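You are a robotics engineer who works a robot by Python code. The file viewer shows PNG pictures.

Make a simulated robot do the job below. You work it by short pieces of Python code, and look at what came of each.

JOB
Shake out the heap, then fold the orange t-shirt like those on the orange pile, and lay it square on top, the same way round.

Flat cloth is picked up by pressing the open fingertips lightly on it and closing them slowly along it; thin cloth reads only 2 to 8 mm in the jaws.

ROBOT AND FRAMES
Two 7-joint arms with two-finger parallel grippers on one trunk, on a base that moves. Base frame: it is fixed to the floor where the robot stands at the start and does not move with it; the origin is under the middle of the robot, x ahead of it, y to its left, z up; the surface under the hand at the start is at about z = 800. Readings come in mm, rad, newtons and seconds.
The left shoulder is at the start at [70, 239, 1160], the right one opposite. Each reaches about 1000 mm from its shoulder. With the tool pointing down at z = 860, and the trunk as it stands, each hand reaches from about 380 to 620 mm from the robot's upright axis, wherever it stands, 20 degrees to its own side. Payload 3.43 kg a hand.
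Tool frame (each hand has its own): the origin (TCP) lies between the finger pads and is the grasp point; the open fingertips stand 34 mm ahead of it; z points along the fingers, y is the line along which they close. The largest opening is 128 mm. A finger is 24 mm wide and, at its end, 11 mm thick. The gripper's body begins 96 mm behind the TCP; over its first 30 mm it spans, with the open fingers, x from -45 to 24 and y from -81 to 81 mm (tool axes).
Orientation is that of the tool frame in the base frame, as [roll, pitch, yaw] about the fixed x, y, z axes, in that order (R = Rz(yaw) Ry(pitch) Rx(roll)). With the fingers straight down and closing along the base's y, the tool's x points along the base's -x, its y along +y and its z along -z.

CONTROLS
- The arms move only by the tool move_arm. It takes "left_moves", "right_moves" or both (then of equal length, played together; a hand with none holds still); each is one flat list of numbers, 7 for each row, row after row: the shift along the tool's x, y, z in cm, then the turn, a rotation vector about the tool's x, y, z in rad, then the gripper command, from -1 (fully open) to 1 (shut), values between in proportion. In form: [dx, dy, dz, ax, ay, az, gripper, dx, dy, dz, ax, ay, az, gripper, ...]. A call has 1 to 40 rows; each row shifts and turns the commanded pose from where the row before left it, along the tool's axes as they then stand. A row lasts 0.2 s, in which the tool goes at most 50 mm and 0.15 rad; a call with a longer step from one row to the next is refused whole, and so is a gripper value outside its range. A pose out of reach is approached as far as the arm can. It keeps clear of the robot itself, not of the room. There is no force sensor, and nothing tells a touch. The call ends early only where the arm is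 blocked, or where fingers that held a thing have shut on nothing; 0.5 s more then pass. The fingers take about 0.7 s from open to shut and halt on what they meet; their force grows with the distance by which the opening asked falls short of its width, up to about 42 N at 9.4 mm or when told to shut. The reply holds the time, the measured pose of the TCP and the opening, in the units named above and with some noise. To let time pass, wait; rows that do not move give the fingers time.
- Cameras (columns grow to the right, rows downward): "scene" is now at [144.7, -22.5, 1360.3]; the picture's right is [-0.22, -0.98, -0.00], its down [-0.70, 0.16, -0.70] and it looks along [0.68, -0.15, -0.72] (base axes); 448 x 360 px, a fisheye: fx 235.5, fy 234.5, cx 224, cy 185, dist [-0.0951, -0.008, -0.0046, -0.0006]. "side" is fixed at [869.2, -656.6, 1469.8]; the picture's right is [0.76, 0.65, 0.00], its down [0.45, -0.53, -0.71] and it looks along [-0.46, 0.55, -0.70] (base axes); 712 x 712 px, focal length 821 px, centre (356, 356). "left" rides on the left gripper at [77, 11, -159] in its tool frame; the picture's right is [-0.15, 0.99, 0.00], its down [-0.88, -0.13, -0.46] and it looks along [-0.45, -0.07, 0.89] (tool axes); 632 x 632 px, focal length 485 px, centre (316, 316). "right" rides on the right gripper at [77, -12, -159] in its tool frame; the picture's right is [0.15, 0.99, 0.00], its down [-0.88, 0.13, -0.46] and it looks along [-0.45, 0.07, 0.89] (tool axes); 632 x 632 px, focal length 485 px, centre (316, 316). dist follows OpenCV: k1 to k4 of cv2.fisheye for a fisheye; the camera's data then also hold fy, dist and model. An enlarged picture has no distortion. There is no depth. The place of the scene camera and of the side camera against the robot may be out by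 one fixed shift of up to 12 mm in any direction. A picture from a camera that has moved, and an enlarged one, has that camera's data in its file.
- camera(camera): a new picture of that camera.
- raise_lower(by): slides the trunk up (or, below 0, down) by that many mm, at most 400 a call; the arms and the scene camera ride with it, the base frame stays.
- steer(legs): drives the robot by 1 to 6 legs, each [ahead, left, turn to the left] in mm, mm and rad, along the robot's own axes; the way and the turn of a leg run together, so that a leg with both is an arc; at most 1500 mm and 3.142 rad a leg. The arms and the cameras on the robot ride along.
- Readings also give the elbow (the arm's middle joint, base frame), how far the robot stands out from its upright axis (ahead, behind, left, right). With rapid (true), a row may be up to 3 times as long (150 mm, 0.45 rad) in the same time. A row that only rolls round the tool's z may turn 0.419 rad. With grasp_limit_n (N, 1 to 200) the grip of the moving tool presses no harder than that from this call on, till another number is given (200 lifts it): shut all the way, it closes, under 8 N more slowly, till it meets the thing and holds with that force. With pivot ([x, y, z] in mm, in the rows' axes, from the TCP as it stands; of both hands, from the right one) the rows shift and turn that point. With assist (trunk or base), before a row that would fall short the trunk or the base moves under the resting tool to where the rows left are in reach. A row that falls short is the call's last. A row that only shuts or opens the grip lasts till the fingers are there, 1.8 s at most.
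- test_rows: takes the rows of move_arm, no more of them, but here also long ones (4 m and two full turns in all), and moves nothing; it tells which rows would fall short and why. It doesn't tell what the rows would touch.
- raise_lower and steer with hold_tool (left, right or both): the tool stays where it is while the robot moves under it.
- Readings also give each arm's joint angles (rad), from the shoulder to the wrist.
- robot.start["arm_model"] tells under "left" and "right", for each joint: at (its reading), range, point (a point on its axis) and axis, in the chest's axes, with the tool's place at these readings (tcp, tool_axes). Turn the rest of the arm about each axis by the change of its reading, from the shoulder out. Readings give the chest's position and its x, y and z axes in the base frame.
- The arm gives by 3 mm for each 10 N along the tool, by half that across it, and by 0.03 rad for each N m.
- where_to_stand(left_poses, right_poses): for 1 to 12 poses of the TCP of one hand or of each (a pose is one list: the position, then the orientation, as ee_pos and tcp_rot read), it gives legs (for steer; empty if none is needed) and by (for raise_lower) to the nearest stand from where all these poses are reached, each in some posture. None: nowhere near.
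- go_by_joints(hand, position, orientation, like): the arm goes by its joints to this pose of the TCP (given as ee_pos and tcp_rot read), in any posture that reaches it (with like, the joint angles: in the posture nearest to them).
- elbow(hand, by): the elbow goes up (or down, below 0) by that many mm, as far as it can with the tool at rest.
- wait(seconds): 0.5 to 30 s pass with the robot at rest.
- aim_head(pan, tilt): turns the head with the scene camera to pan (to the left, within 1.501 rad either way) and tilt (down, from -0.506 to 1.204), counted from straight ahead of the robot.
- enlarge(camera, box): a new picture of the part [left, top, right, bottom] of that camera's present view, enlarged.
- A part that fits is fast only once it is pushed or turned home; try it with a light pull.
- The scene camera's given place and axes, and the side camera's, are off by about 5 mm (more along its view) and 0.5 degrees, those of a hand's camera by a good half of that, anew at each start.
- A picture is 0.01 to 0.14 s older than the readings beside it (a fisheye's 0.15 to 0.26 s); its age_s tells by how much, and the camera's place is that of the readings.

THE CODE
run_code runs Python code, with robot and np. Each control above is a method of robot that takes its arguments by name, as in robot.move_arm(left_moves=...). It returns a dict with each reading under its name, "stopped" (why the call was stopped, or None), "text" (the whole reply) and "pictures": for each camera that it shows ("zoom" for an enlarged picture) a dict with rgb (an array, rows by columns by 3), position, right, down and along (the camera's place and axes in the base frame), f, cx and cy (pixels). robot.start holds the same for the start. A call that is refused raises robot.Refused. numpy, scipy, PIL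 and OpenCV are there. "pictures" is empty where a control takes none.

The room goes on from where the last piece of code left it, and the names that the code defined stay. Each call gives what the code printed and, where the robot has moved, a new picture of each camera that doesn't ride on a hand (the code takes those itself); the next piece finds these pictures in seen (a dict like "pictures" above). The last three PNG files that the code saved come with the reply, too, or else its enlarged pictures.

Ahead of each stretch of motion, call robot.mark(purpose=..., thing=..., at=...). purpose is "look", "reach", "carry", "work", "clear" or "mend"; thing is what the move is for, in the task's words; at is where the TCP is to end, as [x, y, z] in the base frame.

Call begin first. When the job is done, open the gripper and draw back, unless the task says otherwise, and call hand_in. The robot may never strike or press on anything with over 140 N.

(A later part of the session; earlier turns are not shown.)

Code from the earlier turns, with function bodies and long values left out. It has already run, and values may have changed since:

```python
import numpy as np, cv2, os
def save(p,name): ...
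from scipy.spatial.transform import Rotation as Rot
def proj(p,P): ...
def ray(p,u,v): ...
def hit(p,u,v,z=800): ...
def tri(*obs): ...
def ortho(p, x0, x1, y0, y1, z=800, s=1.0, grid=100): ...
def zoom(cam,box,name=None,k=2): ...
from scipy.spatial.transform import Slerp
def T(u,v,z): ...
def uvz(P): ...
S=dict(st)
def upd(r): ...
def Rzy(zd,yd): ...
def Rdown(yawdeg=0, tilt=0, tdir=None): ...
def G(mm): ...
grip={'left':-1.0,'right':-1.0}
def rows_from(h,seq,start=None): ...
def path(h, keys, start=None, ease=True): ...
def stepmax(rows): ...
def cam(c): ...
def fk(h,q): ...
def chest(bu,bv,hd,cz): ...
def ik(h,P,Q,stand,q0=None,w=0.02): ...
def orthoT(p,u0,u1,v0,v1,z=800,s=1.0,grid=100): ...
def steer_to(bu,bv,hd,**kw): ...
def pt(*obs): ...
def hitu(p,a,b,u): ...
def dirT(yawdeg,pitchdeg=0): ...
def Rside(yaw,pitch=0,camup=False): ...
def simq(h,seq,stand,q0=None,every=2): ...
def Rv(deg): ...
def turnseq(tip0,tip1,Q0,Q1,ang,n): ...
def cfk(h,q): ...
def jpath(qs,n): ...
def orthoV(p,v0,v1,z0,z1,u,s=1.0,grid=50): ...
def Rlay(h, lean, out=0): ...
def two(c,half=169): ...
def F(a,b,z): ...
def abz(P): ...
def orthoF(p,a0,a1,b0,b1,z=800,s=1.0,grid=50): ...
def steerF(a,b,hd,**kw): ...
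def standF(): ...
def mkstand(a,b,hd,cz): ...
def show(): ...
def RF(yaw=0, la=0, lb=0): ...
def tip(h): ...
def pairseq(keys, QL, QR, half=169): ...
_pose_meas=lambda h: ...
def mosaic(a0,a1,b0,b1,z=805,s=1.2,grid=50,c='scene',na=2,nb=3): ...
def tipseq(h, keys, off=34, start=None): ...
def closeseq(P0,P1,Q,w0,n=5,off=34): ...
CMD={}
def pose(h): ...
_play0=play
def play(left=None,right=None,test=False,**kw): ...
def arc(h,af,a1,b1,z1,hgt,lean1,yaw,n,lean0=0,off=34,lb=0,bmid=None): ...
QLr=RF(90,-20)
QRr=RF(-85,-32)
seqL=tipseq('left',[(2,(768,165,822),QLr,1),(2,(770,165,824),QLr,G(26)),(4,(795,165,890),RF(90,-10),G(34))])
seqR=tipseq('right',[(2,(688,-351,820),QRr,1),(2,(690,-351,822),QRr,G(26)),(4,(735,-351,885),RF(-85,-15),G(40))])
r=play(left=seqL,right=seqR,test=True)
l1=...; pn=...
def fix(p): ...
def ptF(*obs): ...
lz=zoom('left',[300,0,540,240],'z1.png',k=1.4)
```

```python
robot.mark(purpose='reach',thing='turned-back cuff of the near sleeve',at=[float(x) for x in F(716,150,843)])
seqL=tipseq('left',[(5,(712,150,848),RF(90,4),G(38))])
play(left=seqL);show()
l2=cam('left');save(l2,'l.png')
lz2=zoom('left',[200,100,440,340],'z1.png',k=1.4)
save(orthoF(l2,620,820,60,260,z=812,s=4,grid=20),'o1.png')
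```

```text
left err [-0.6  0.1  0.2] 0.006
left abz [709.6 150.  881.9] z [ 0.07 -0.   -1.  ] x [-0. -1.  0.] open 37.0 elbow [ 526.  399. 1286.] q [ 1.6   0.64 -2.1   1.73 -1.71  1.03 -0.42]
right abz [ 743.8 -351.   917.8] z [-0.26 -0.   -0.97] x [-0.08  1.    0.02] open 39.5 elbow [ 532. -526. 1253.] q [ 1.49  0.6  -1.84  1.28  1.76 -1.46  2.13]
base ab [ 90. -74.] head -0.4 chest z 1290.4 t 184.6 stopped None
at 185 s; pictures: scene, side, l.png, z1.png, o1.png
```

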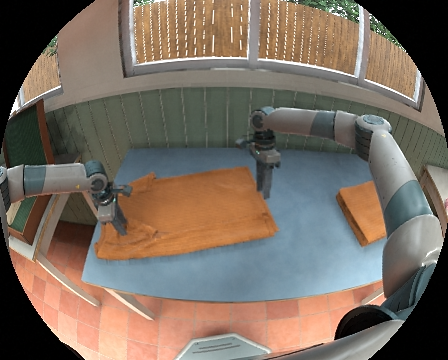

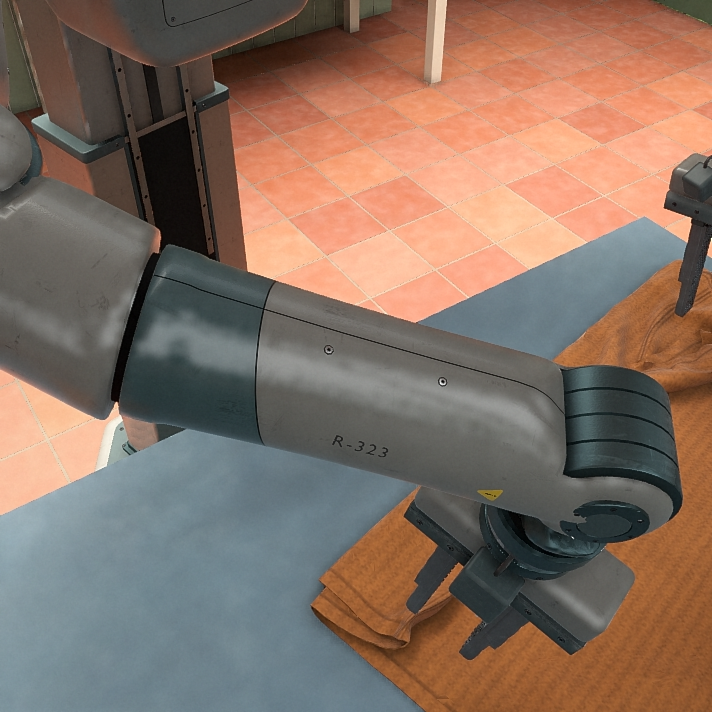

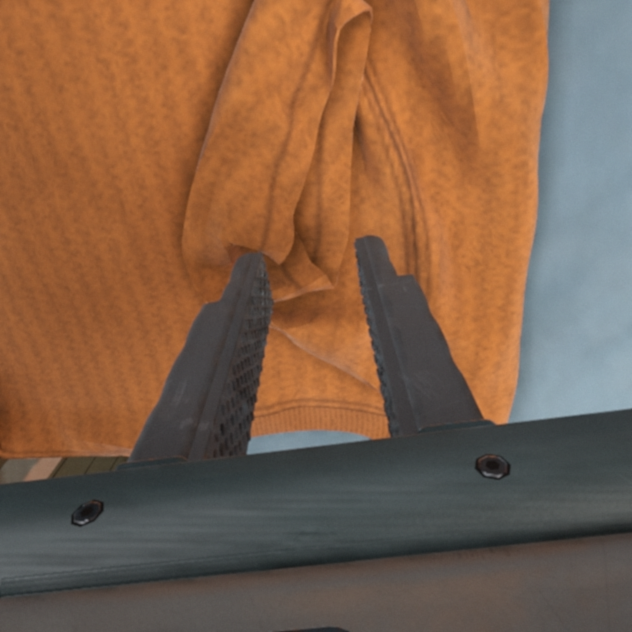

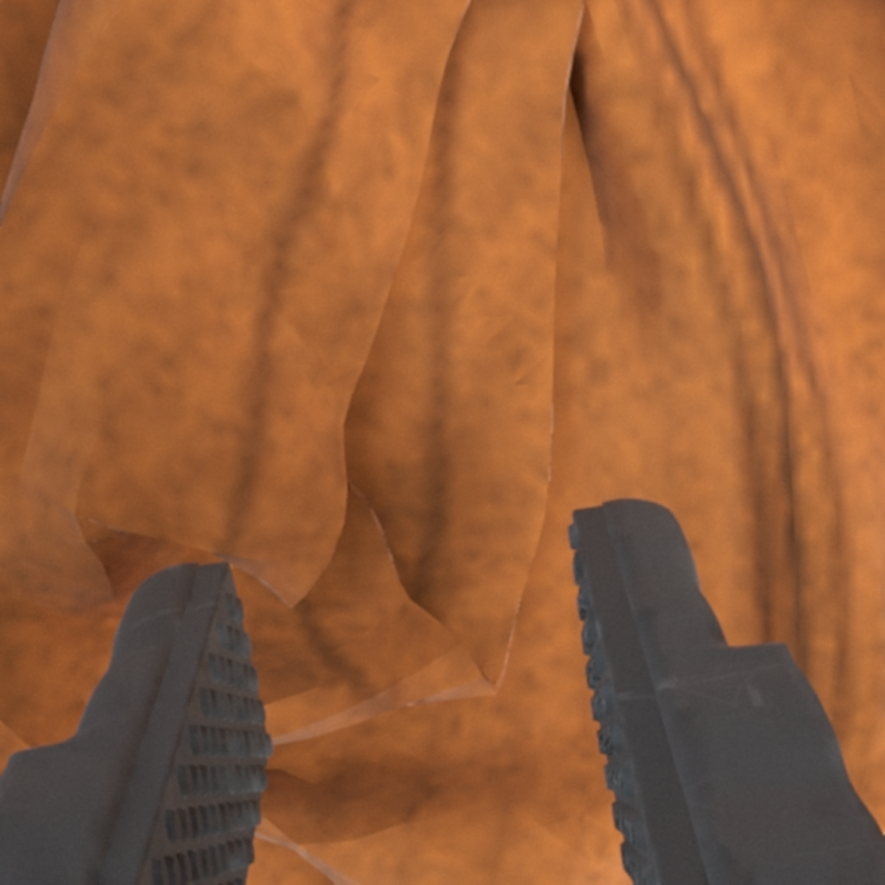

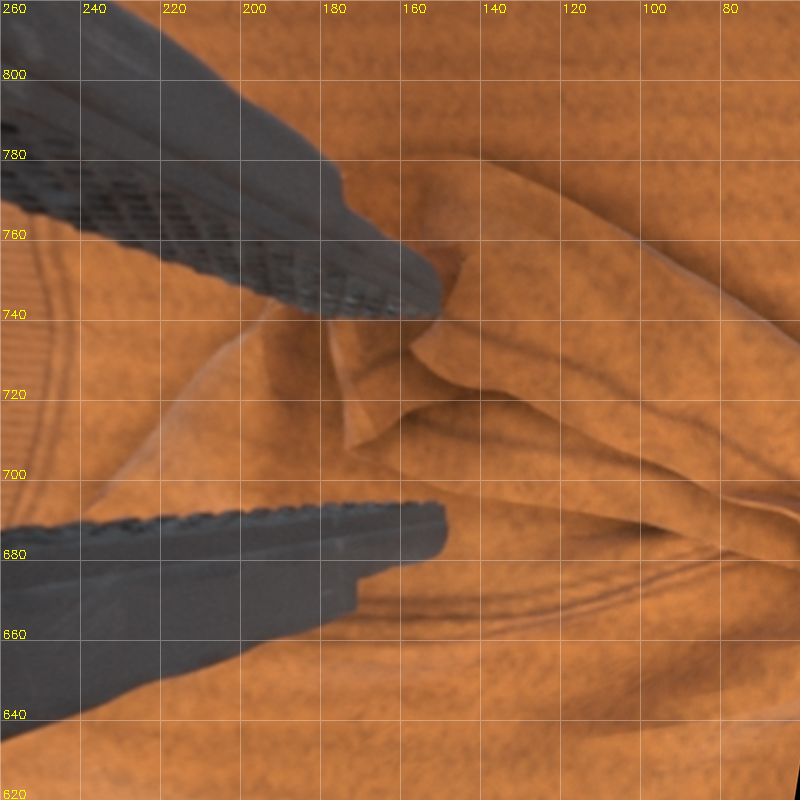

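```python
def sweep(p,q,a0,a1,b0,b1,zs,s=3,win=21):
    best=None
    def g(pp,z):
        o=orthoF(pp,a0,a1,b0,b1,z,s,0).astype(np.float32);m=(o[...,0]>o[...,2]*1.02)|(o[...,2]>o[...,0]*1.35)
        x=o.mean(2);x=cv2.GaussianBlur(x,(0,0),1.0)-cv2.GaussianBlur(x,(0,0),6);return x,m
    C=[]
    for z in zs:
        x,m=g(p,z);y,n=g(q,z);bl=lambda t:cv2.blur(t,(win,win))
        c=(bl(x*y)-bl(x)*bl(y))/np.sqrt(np.maximum((bl(x*x)-bl(x)**2)*(bl(y*y)-bl(y)**2),1e-3))
        c[bl((m&n).astype(np.float32))<0.95]=-1;C.append(c)
    C=np.array(C);return np.array(zs)[C.argmax(0)],C.max(0)
def hprint(Hc,a0,a1,b0,b1,s=3,da=10,db=10,th=0.55):
    H,c=Hc;bs=np.arange(b1-db,b0,-db);print('     '+' '.join('%4d'%b for b in bs))
    for a in np.arange(a1-da,a0,-da):
        print('%4d '%a+' '.join(('%4d'%(H[int((a1-a)*s),int((b1-b)*s)]-800) if c[int((a1-a)*s),int((b1-b)*s)]>th else '   .') for b in bs))
ptF((lz,523/1.4,765/1.4),(lz2,495/1.4,692/1.4));ptF((lz,368/1.4,692/1.4),(lz2,293/1.4,606/1.4))
hprint(sweep(lz,lz2,640,800,90,200,np.arange(790,845,1.0)),640,800,90,200)
hprint(sweep(l1,l2,590,900,70,200,np.arange(790,845,1.0),s=2),590,900,70,200,s=2,da=20)
```

```text
abz [707. 171. 817.] [0.5 0.5]
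abz [732. 155. 819.] [0.6 0.6]
      190  180  170  160  150  140  130  120  110  100
 790    .    .    .    .    .    .    .    .    .    .
 780    .  -10  -10    .    .    .    .    .    .    .
 770    .    .    .    .    .    .    .    .    .    .
 760    .    .    .    .    .    .    .   17    1    .
 750    .   -7    .    .    .   39    .   29    .    .
 740    .    .   13    .    .    .    .    .   27   25
 730    .    .    .   18   18   24   23   20   20   23
 720    .    .    .    .    .   18   15   16    .   20
 710    .    .    .    .   11   12   12   13   14   44
 700    .   12   11   11   12   14   13   14   -6   13
 690    .    .    .    .    .    .   -4   11   11   14
 680    .    .    .    .   37   13    .   18   20   20
 670    .    .    .   17   17   19   20   20   12   12
 660    .    7    8    9   21   30   29   27   27   26
 650    .    .    .    .    .    .    .    .    .    .
      190  180  170  160  150  140  130  120  110  100   90   80
 880    6    6    6    7    5    4    .    .    .    .    .    .
 860    6    6    6    6    6    6    6    6    .    .    .    .
 840    6    6   23    6   39    6    6    6    6    6    6    6
 820    .    .    6    6    6    6    7    6    5    6    6    6
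 800    .    6    5    5    6    6    5    6    6    6    6    6
 780    .   43   -1   26   27   27   27    .    6    6    5   44
 760    .    .    .    .    .   27    .   28   27   23    7    5
 740    .    .   11    .    .   28    .    .    .   26    .    .
 720   28   14   30   15   -7   18   15   16   19   20    .    .
 700   27    7   11    .    .   13   12   13   12   14   14   17
 680    .    .    .    .    .   14   17   19   20   -7   35    .
 660    .    7    7   21    9    .   13    .   29   10   13    .
 640   14   14   12   42    9   11   12   17   23   25   27    .
 620   12   12   15   15   16   18   19   19    .    .   18    .
 600    .    .    .    .    .    .    .    .    .    .    .    .
at 185 s; pictures: none, as the robot has not moved
```

```python
RL=RF(90)
seqL=tipseq('left',[(3,(715,150,812),RL,G(44))])+closeseq((715,150,812),(728,150,812),RL,44,n=4)
play(left=seqL);print(S['left_opening'])
l3=cam('left');save(l3,'l.png')
if S['left_opening']>1.2:
    robot.mark(purpose='work',thing='smooth out the near sleeve',at=[float(x) for x in F(820,130,855)])
    seqL=arc('left',0,803,130,824,32,-20,78,9)
    r=play(left=seqL,test=True)
    play(left=seqL);show()
    save(mosaic(560,1060,-50,370,s=2,na=2,nb=2),'o1.png')
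```

```text
left err [-0.5  0.6  0.1] 0.003
1.9
{'left_moves': (np.float64(17.8), np.float64(0.054))}
every row is in reach
left err [1.6 0.3 0.5] 0.007
left abz [814.6 130.  855.9] z [-0.34  0.   -0.94] x [-0.2  -0.98  0.07] open 1.9 elbow [ 581.  208. 1196.] q [ 1.37  0.16 -1.94  0.51 -1.2   1.52 -1.47]
right abz [ 743.8 -351.   917.8] z [-0.26 -0.   -0.97] x [-0.08  1.    0.02] open 39.5 elbow [ 532. -527. 1254.] q [ 1.49  0.6  -1.84  1.28  1.76 -1.46  2.14]
base ab [ 90. -74.] head -0.4 chest z 1291.6 t 188.9 stopped None
at 189 s; pictures: scene, side, l.png, o1.png
```

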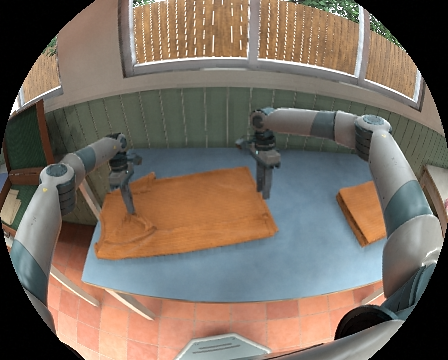

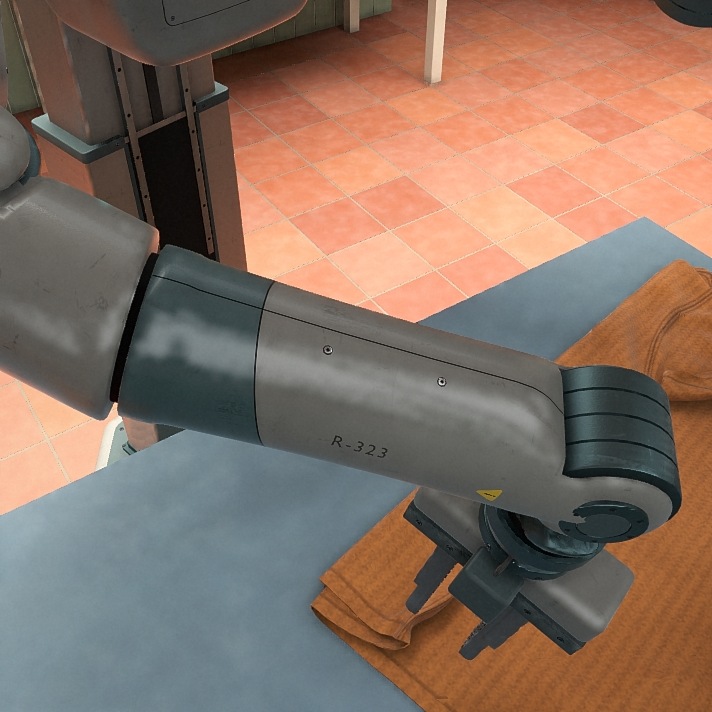

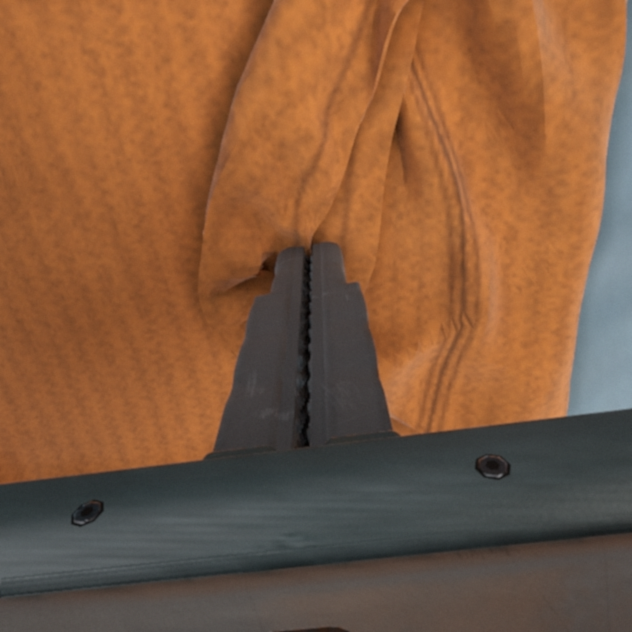

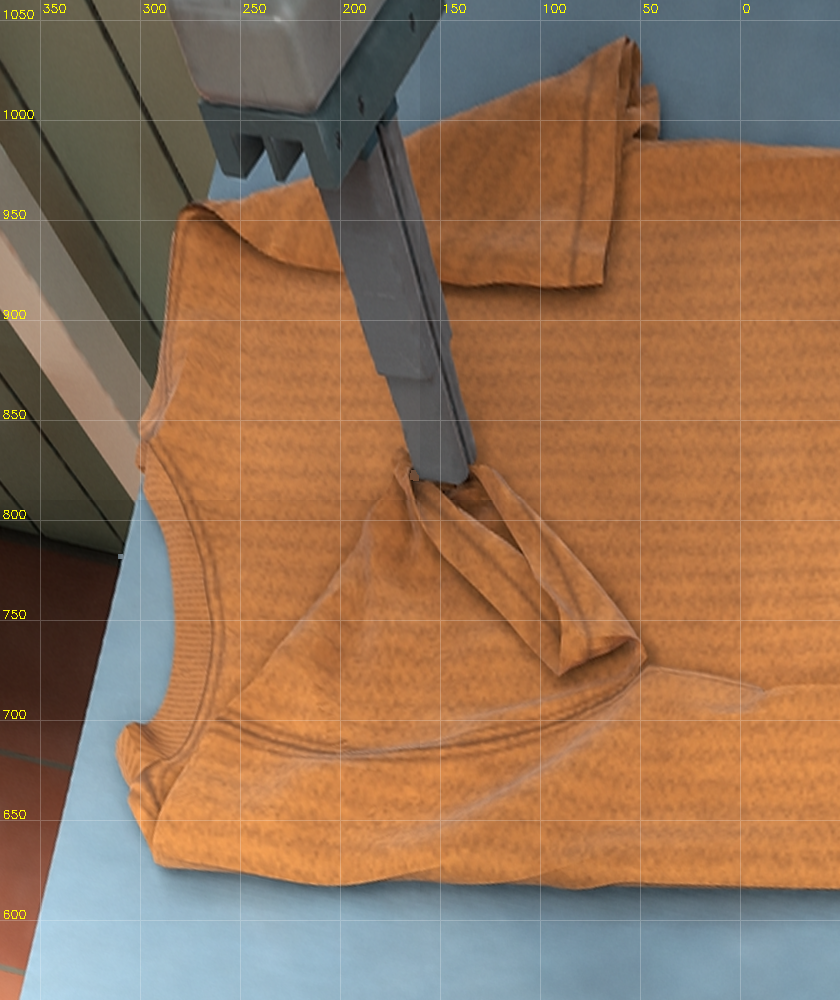

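```python
seqL=tipseq('left',[(2,(809,118,818),RF(70,-10),1),(2,(820,112,817),RF(68,-3),G(22)),(3,(845,95,818),RF(68,0),G(24)),(4,(800,100,900),RF(90,0),G(40))])
r=play(left=seqL,test=True)
if 'every row is in reach' in r['text']:
    play(left=seqL)
    robot.mark(purpose='reach',thing='far sleeve and hem corner of the orange t-shirt',at=[float(x) for x in F(920,90,850)])
    r=steerF(215,-100,0);CMD.clear();show()
    save(mosaic(560,1080,-430,370,s=1.4),'o1.png')
    l4=cam('left');save(l4,'l.png');r4=cam('right');save(r4,'r.png')
```

```text
{'left_moves': (np.float64(31.3), np.float64(0.112))}
every row is in reach
left err [-0.9  0.4 -0.1] 0.006
left abz [923.6  78.6 933.2] z [-0.   -0.01 -1.  ] x [ 0. -1.  0.] open 39.8 elbow [ 688.  295. 1302.] q [ 1.64  0.43 -2.04  1.34 -1.4   1.15 -0.71]
right abz [ 871.5 -372.4  916.8] z [-0.26 -0.01 -0.96] x [-0.09  1.    0.02] open 39.5 elbow [ 661. -550. 1255.] q [ 1.51  0.6  -1.86  1.28  1.77 -1.45  2.13]
base ab [217. -94.] head 0.4 chest z 1287.9 t 193.6 stopped None
at 194 s; pictures: scene, side, o1.png, l.png, r.png
```

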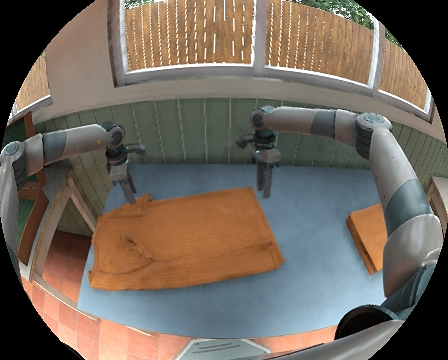

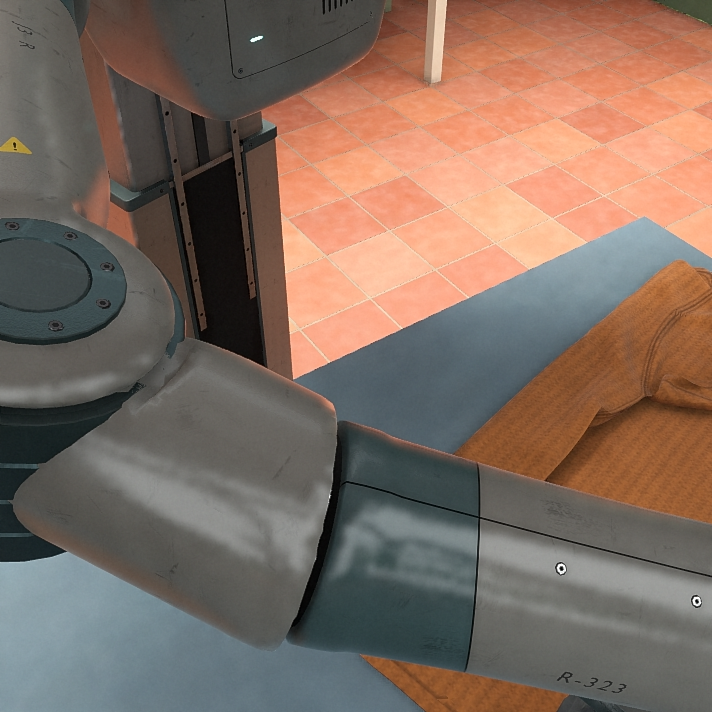

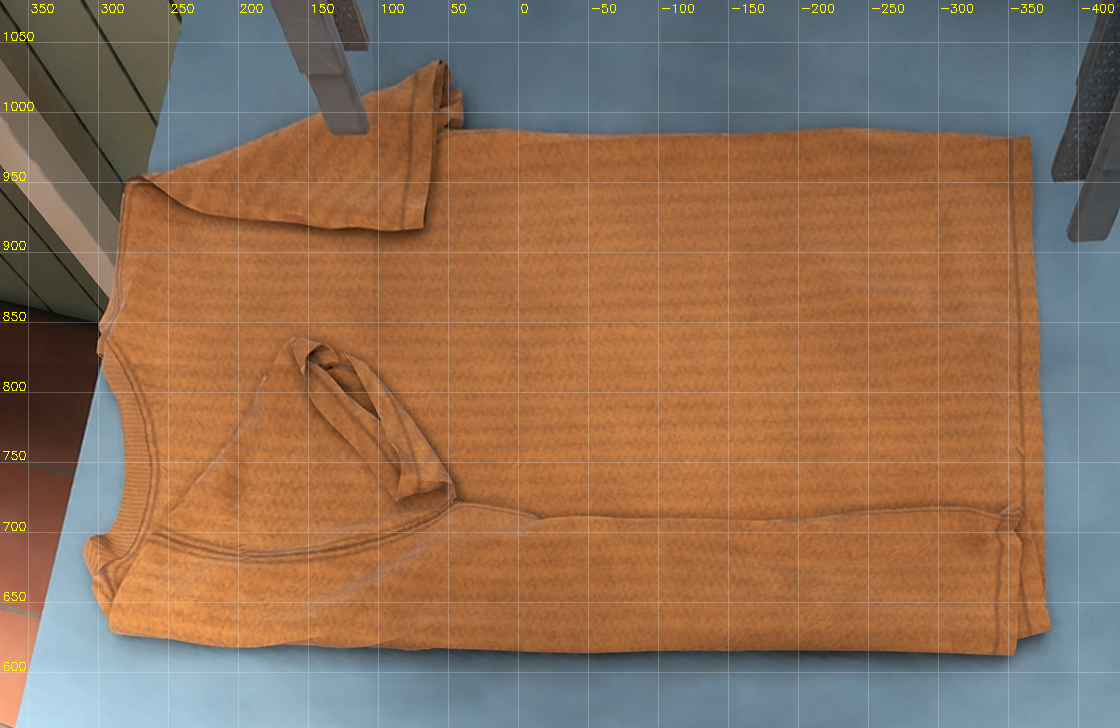

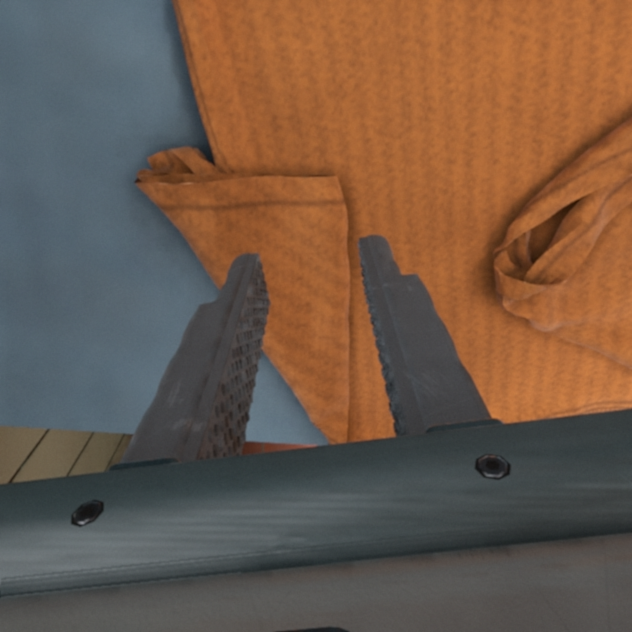

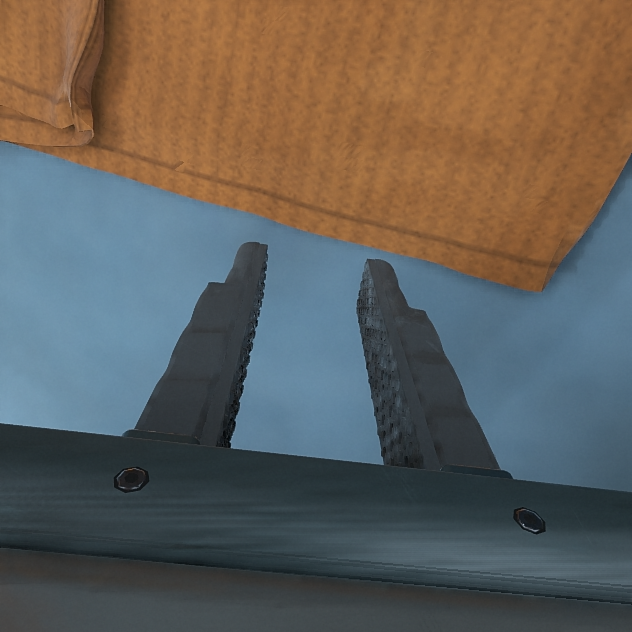

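```python
for z in(806,812,818):
    print(z,'cuff corner',abz(hit(l4,340,177,z)).round(0),'outer',abz(hit(l4,137,180,z)).round(0),'hem',abz(hit(r4,541,291,z)).round(0),'near hem corner',abz(hit(r4,92,140,z)).round(0))
zz=zoom('scene',[110,180,170,230],'z1.png',k=2)
save(orthoF(l4,820,1080,-20,240,z=812,s=3,grid=20),'o1.png')
sdz=cam('side')
```

```text
806 cuff corner [906.  59. 806.] outer [1022.   43.  806.] hem [ 971. -373.  806.] near hem corner [ 694. -368.  806.]
812 cuff corner [906.  57. 812.] outer [1020.   43.  812.] hem [ 969. -371.  812.] near hem corner [ 698. -367.  812.]
818 cuff corner [906.  56. 818.] outer [1017.   42.  818.] hem [ 968. -369.  818.] near hem corner [ 703. -365.  818.]
at 194 s; pictures: z1.png, o1.png
```

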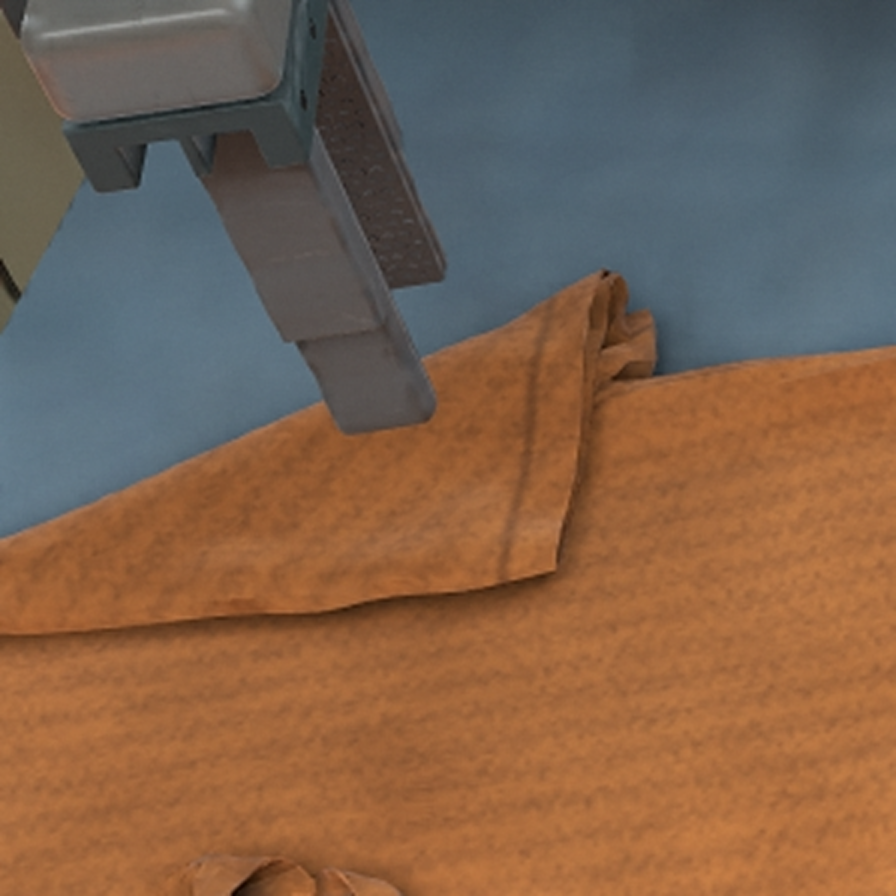

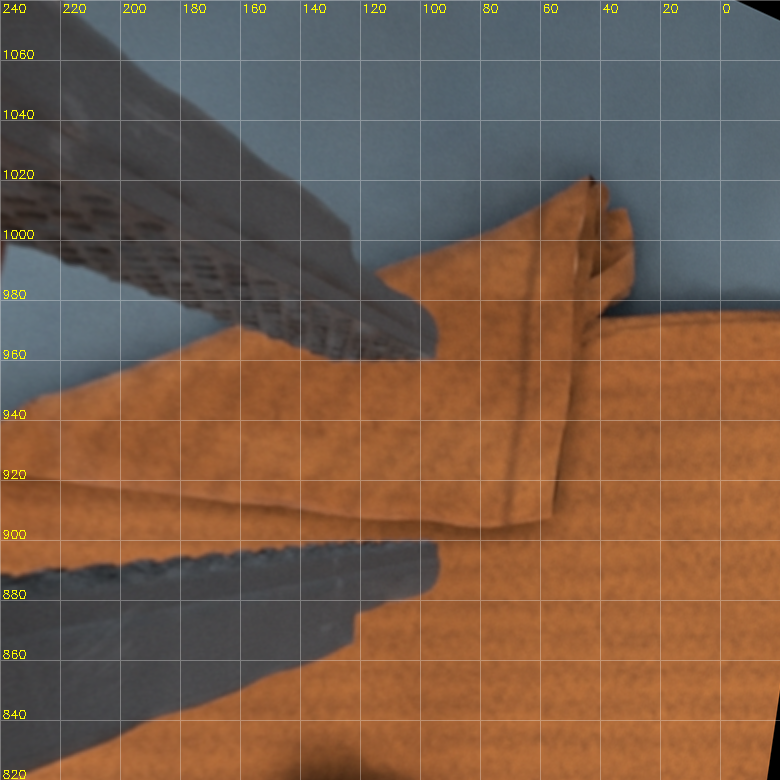

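```python
RL=RF(90);RR_=RF(-90)
seqL=tipseq('left',[(4,(918,80,830),RL,G(44)),(2,(918,80,807.5),RL,G(44))])+closeseq((918,80,807.5),(922,80,807.5),RL,44)
seqR=tipseq('right',[(4,(953,-353,830),RR_,G(48)),(2,(955,-353,801),RR_,G(48))])+closeseq((955,-353,801),(945,-353,801),RR_,48)
r=play(left=seqL,right=seqR,test=True)
if 'every row is in reach' in r['text']:
    play(left=seqL,right=seqR);show()
    l5=cam('left');save(l5,'l.png');r5=cam('right');save(r5,'r.png')
    zz=zoom('scene',[110,180,170,230],'z1.png',k=2)
```

```text
{'left_moves': (np.float64(19.7), np.float64(0.001)), 'right_moves': (np.float64(31.0), np.float64(0.071))}
every row is in reach
left err [-1.1  0.5  1.2] 0.003
right err [-0.5  0.4  1.8] 0.004
left abz [922.   80.  841.5] z [ 0.  0. -1.] x [-0. -1.  0.] open 2.6 elbow [ 692.  278. 1243.] q [ 1.5   0.38 -2.06  1.23 -1.46  1.06 -0.73]
right abz [ 945. -353.  835.] z [ 0.  0. -1.] x [-0.  1.  0.] open 2.9 elbow [ 672. -513. 1210.] q [ 1.4   0.5  -1.86  1.13  1.58 -1.16  2.22]
base ab [217. -94.] head 0.4 chest z 1287.4 t 196.3 stopped None
at 196 s; pictures: scene, side, l.png, r.png, z1.png
```

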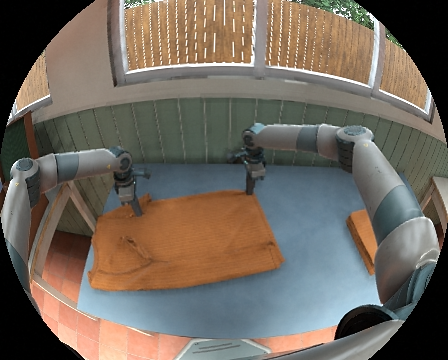

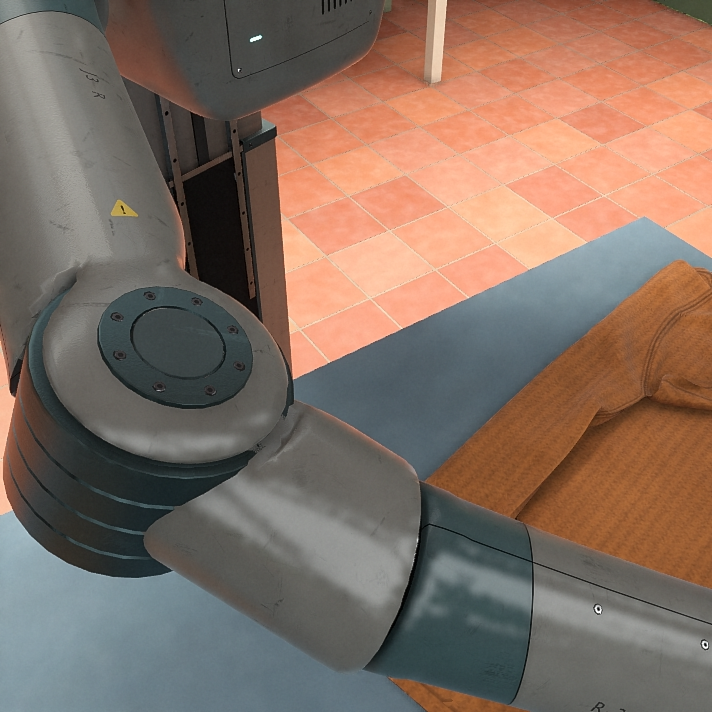

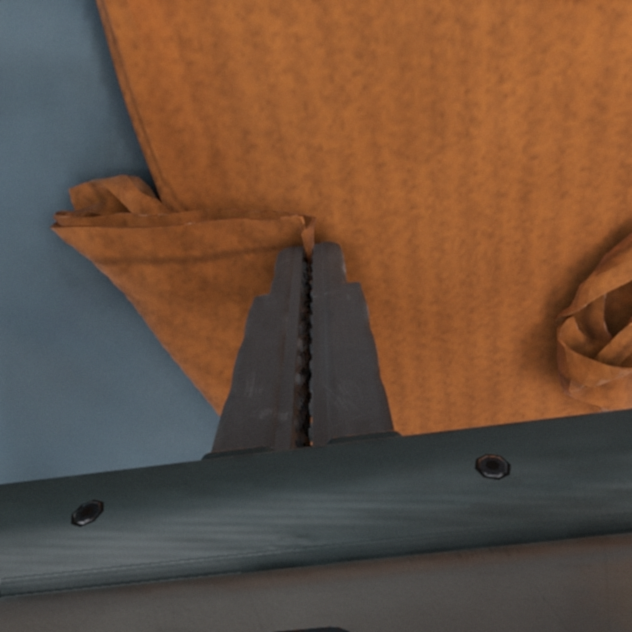

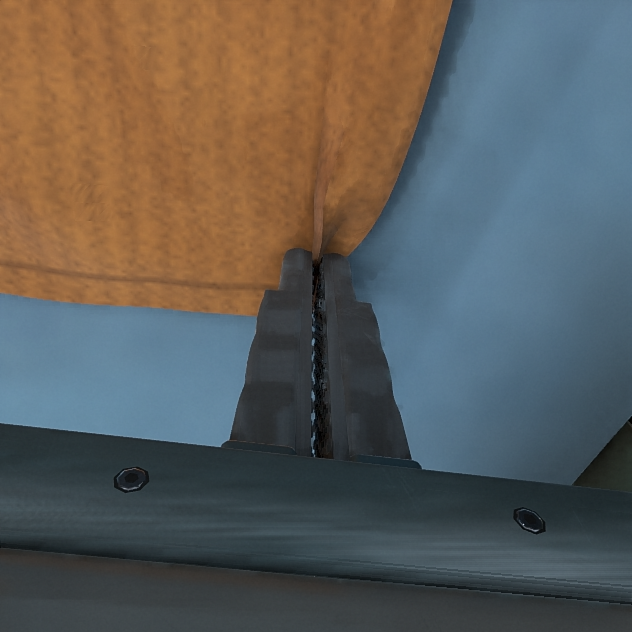

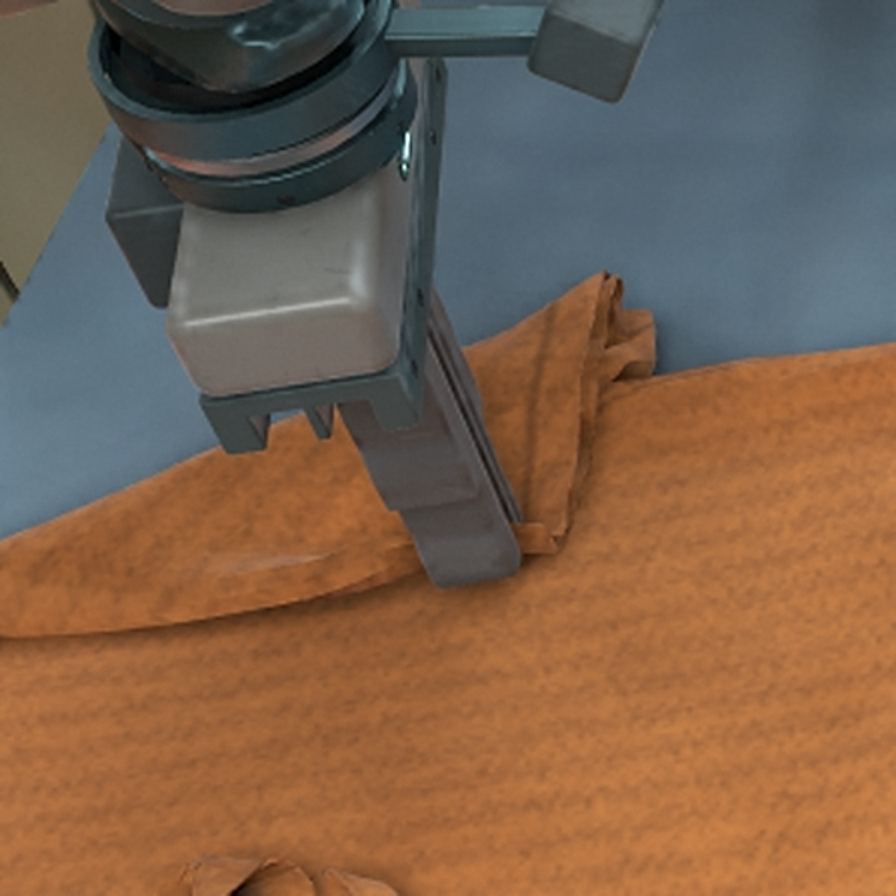

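```python
seqL=arc('left',887,712,125,832,72,28,90,20);seqR=arc('right',887,835,-358,820,36,32,-90,20)
r=play(left=seqL,right=seqR,test=True)
if 'every row is in reach' in r['text']:
    robot.mark(purpose='work',thing='fold the far side of the orange t-shirt',at=[float(x) for x in seqL[-1][0]])
    play(left=seqL,right=seqR);show()
    save(mosaic(560,1080,-430,370,s=1.4),'o1.png')
    l5=cam('left');save(l5,'l.png');r5=cam('right');save(r5,'r.png')
```

```text
{'left_moves': (np.float64(21.3), np.float64(0.029)), 'right_moves': (np.float64(11.6), np.float64(0.033))}
every row is in reach
left err [-1.4  0.7  0.4] 0.005
right err [-1.4  0.7  1.3] 0.005
left abz [696. 125. 862.] z [ 0.47  0.   -0.88] x [-0. -1.  0.] open 2.6 elbow [ 595.  432. 1214.] q [ 1.39  0.8  -2.15  2.35 -2.7   1.3   0.3 ]
right abz [ 817.  -358.   848.8] z [ 0.53 -0.   -0.85] x [-0.  1. -0.] open 2.7 elbow [ 554. -650. 1161.] q [ 1.14  0.9  -1.71  2.04  0.51 -1.15  3.01]
base ab [216. -94.] head 0.4 chest z 1288.1 t 200.9 stopped None
at 201 s; pictures: scene, side, o1.png, l.png, r.png
```

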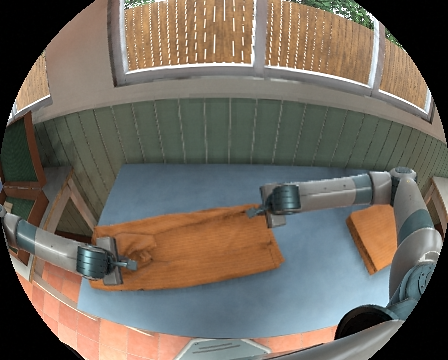

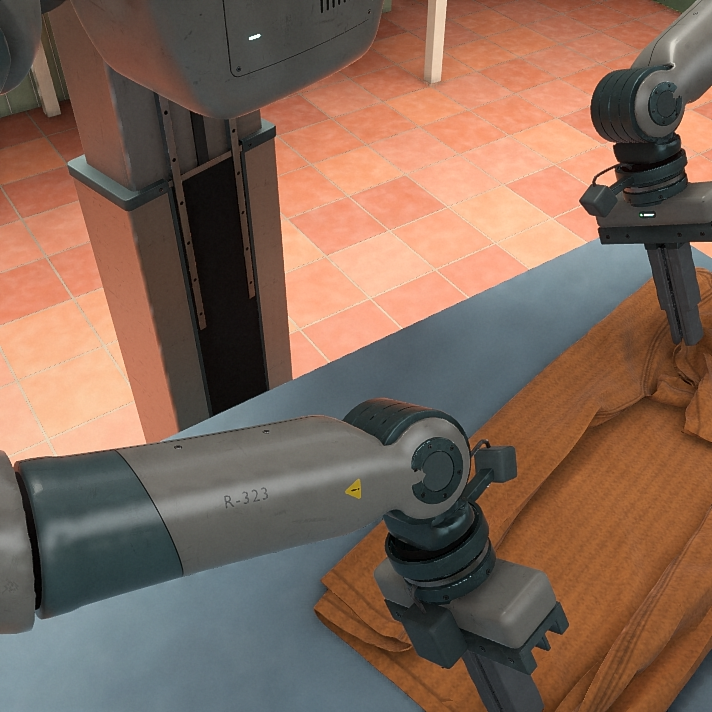

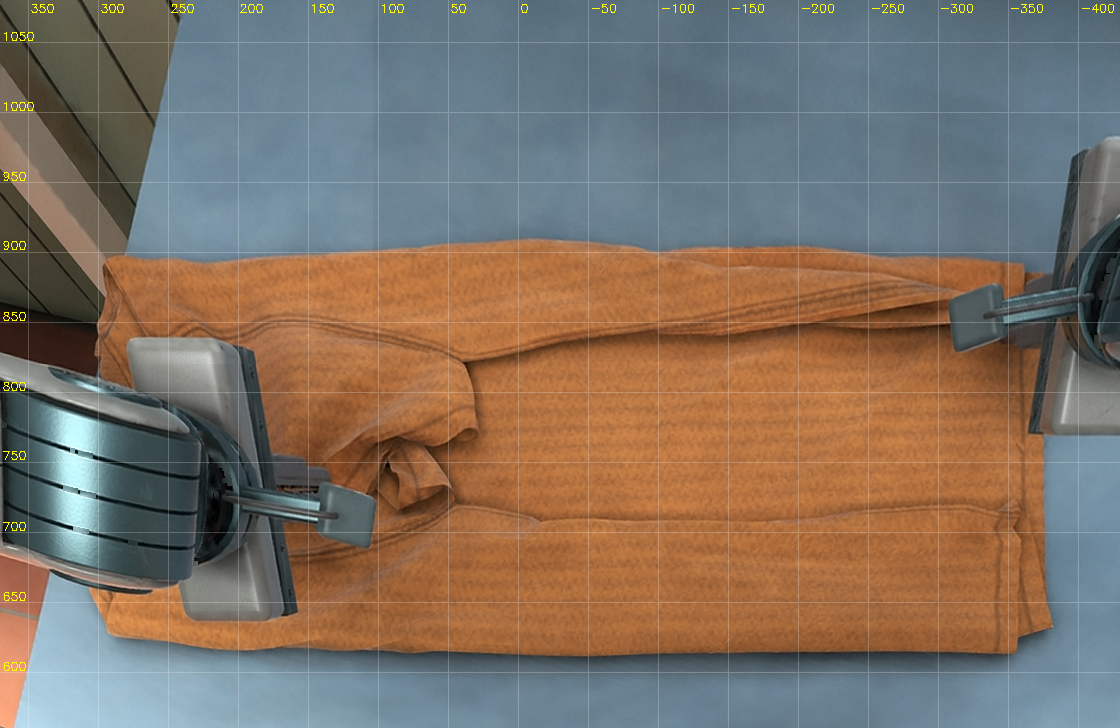

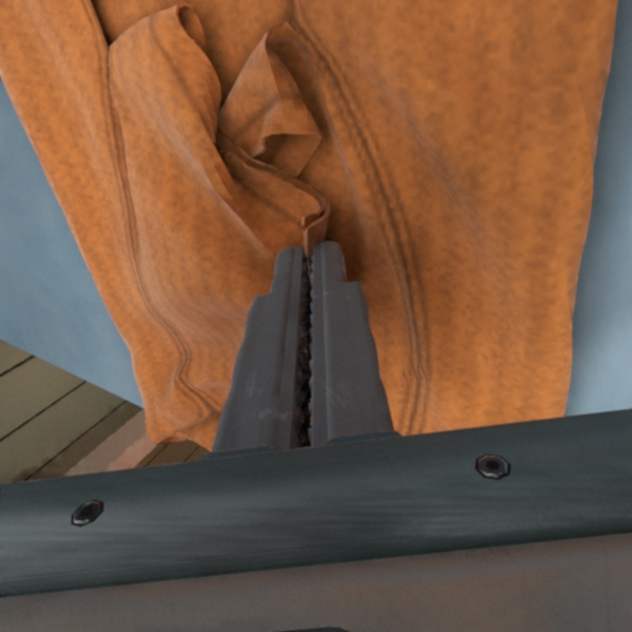

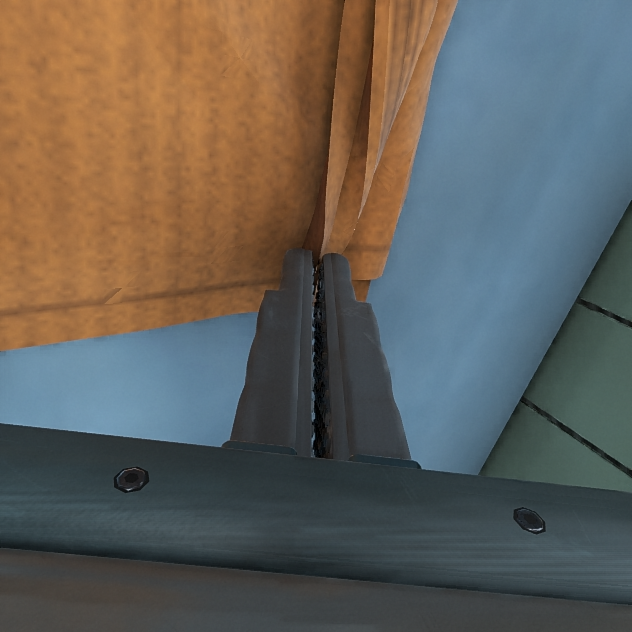

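```python
QL1=RF(90,28);QR1=RF(-88,32)
seqL=tipseq('left',[(3,(688,148,830),QL1,1)]);seqR=tipseq('right',[(3,(833,-360,819),QR1,1)])
play(left=seqL,right=seqR)
robot.mark(purpose='clear',thing='far flap of the orange t-shirt',at=[float(x) for x in F(660,190,960)])
seqL=tipseq('left',[(2,(684,148,833),QL1,G(24)),(3,(650,150,880),RF(90,20),G(30)),(3,(640,215,960),RF(90,5),G(40))])
seqR=tipseq('right',[(2,(828,-360,821),QR1,G(24)),(3,(795,-362,850),RF(-86,25),G(30)),(3,(780,-365,905),RF(-85,5),G(40))])
r=play(left=seqL,right=seqR,test=True)
play(left=seqL,right=seqR);show()
save(mosaic(560,1000,-430,370,z=812,s=1.4),'o1.png')
l5=cam('left');save(l5,'l.png');r5=cam('right');save(r5,'r.png')
```

```text
left err [-0.9  0.2 -0. ] 0.005
right err [-1.3 -0.2  1. ] 0.006
{'left_moves': (np.float64(43.5), np.float64(0.087)), 'right_moves': (np.float64(23.3), np.float64(0.116))}
left hand would fall short: row 6 (row 6: joint 4 at its end (1 is at the shoulder); short by 33.0 mm and 0.087 rad; another posture of the arm reaches the last pose; with assist the robot looks for a place from which the rows are in reach)
left err [  2.1 -64.2 -82.7] 0.258
right err [ -0.9   2.2 -38.1] 0.238
left abz [639.1 150.8 911.2] z [ 0.34 -0.   -0.94] x [-0. -1.  0.] open 33.4 elbow [ 558.  473. 1243.] q [ 1.46  0.94 -2.08  2.52 -2.46  1.34  0.19]
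right abz [ 776.2 -362.8  900.8] z [ 0.32  0.   -0.95] x [-0.07  1.   -0.02] open 33.8 elbow [ 539. -660. 1157.] q [ 1.07  0.93 -1.4   2.12  0.88 -1.39  2.7 ]
base ab [217. -94.] head 0.4 chest z 1287.6 t 204.5 stopped None
at 204 s; pictures: scene, side, o1.png, l.png, r.png
```

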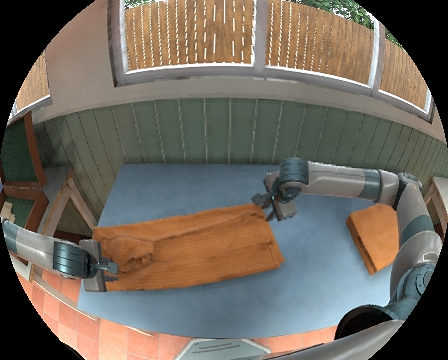

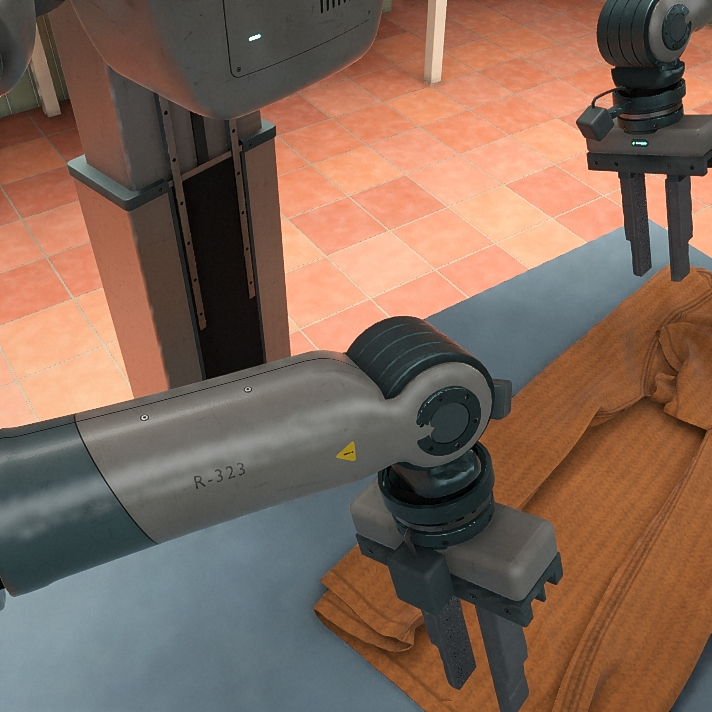

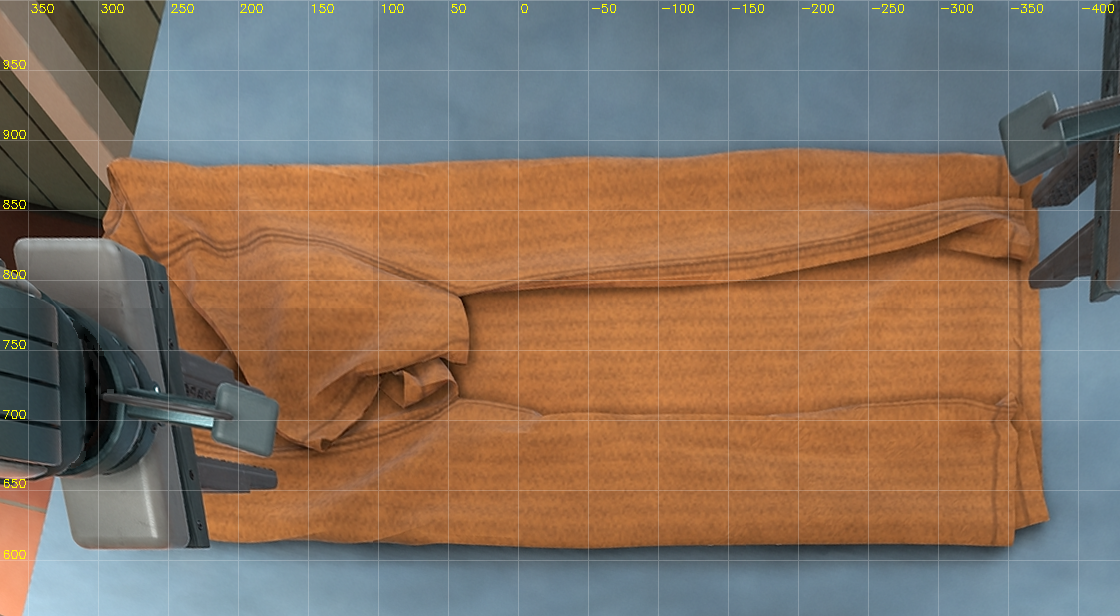

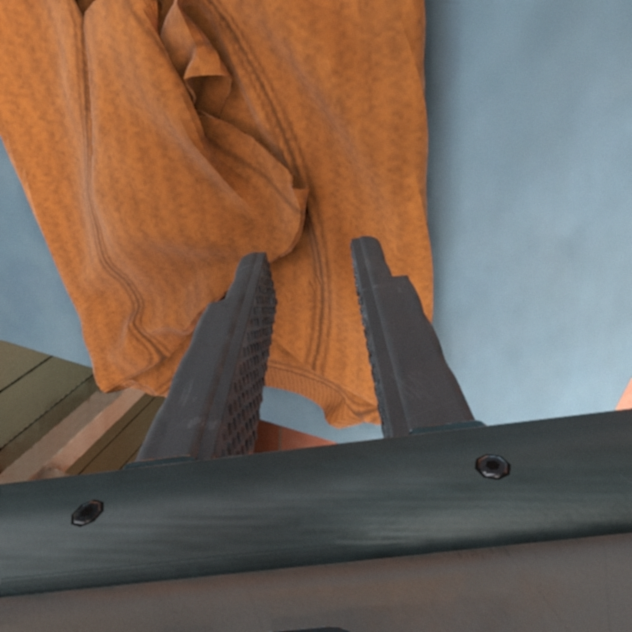

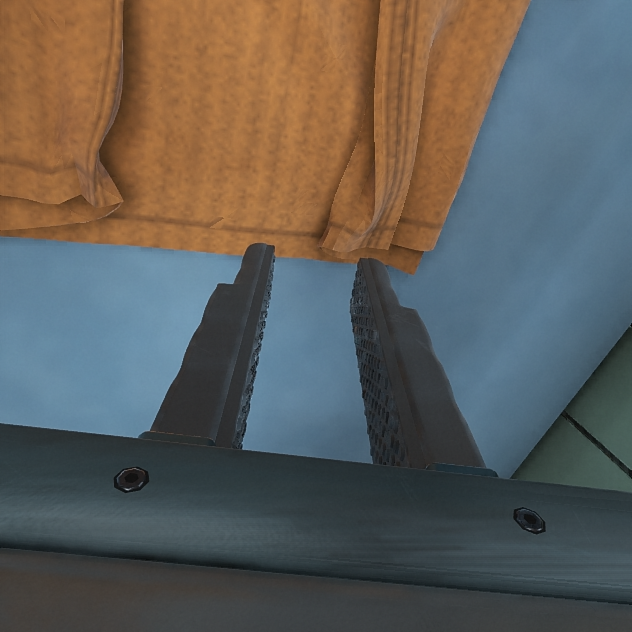

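```python
CMD.clear();grip['left']=G(34);grip['right']=G(34)
save(orthoF(r5,680,920,-420,-240,z=815,s=3.5,grid=20),'o1.png')
save(orthoF(l5,580,920,100,330,z=812,s=2.6,grid=20),'o2.png')
for rel0 in(190,140):
  b0=-94+rel0
  kL=[(10,(858,b0,900),RF(180,5,-5),G(56)),(3,(858,b0,802),RF(180,5,-12),G(56)),(5,(858,b0-120,930),RF(180,10,5),1),(6,(858,-94-60,880),RF(180,15,30),1),(3,(858,-94-110,825),RF(180,15,40),1),(2,(858,-94-100,802),RF(180,0,18),1),(10,(858,-94-60,1230),RF(180,10,0),1)]
  kR=[(10,(634,b0,900),RF(0,0,-5),G(56)),(3,(634,b0,802),RF(0,0,-12),G(56)),(5,(634,b0-120,930),RF(0,0,5),1),(6,(634,-94-60,880),RF(0,0,30),1),(3,(634,-94-110,825),RF(0,0,40),1),(2,(634,-94-100,802),RF(0,0,18),1),(10,(634,-94-60,1230),RF(0,0,0),1)]
  print(rel0);r=play(left=tipseq('left',kL),right=tipseq('right',kR),test=True)
```

```text
190
{'left_moves': (np.float64(58.7), np.float64(0.232)), 'right_moves': (np.float64(64.3), np.float64(0.192))}
left hand would fall short: row 26, 27, 28 (row 26: joint 2 at its end (1 is at the shoulder); short by 9.0 mm and 0.017 rad; another posture of the arm reaches the last pose; with assist the robot looks for a place from which the rows are in reach)
140
{'left_moves': (np.float64(58.7), np.float64(0.232)), 'right_moves': (np.float64(58.7), np.float64(0.192))}
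left hand would fall short: row 26, 27, 28 (row 26: joint 2 at its end (1 is at the shoulder); short by 8.0 mm and 0.017 rad; another posture of the arm reaches the last pose; with assist the robot looks for a place from which the rows are in reach)
at 204 s; pictures: scene, side, o1.png, o2.png
```

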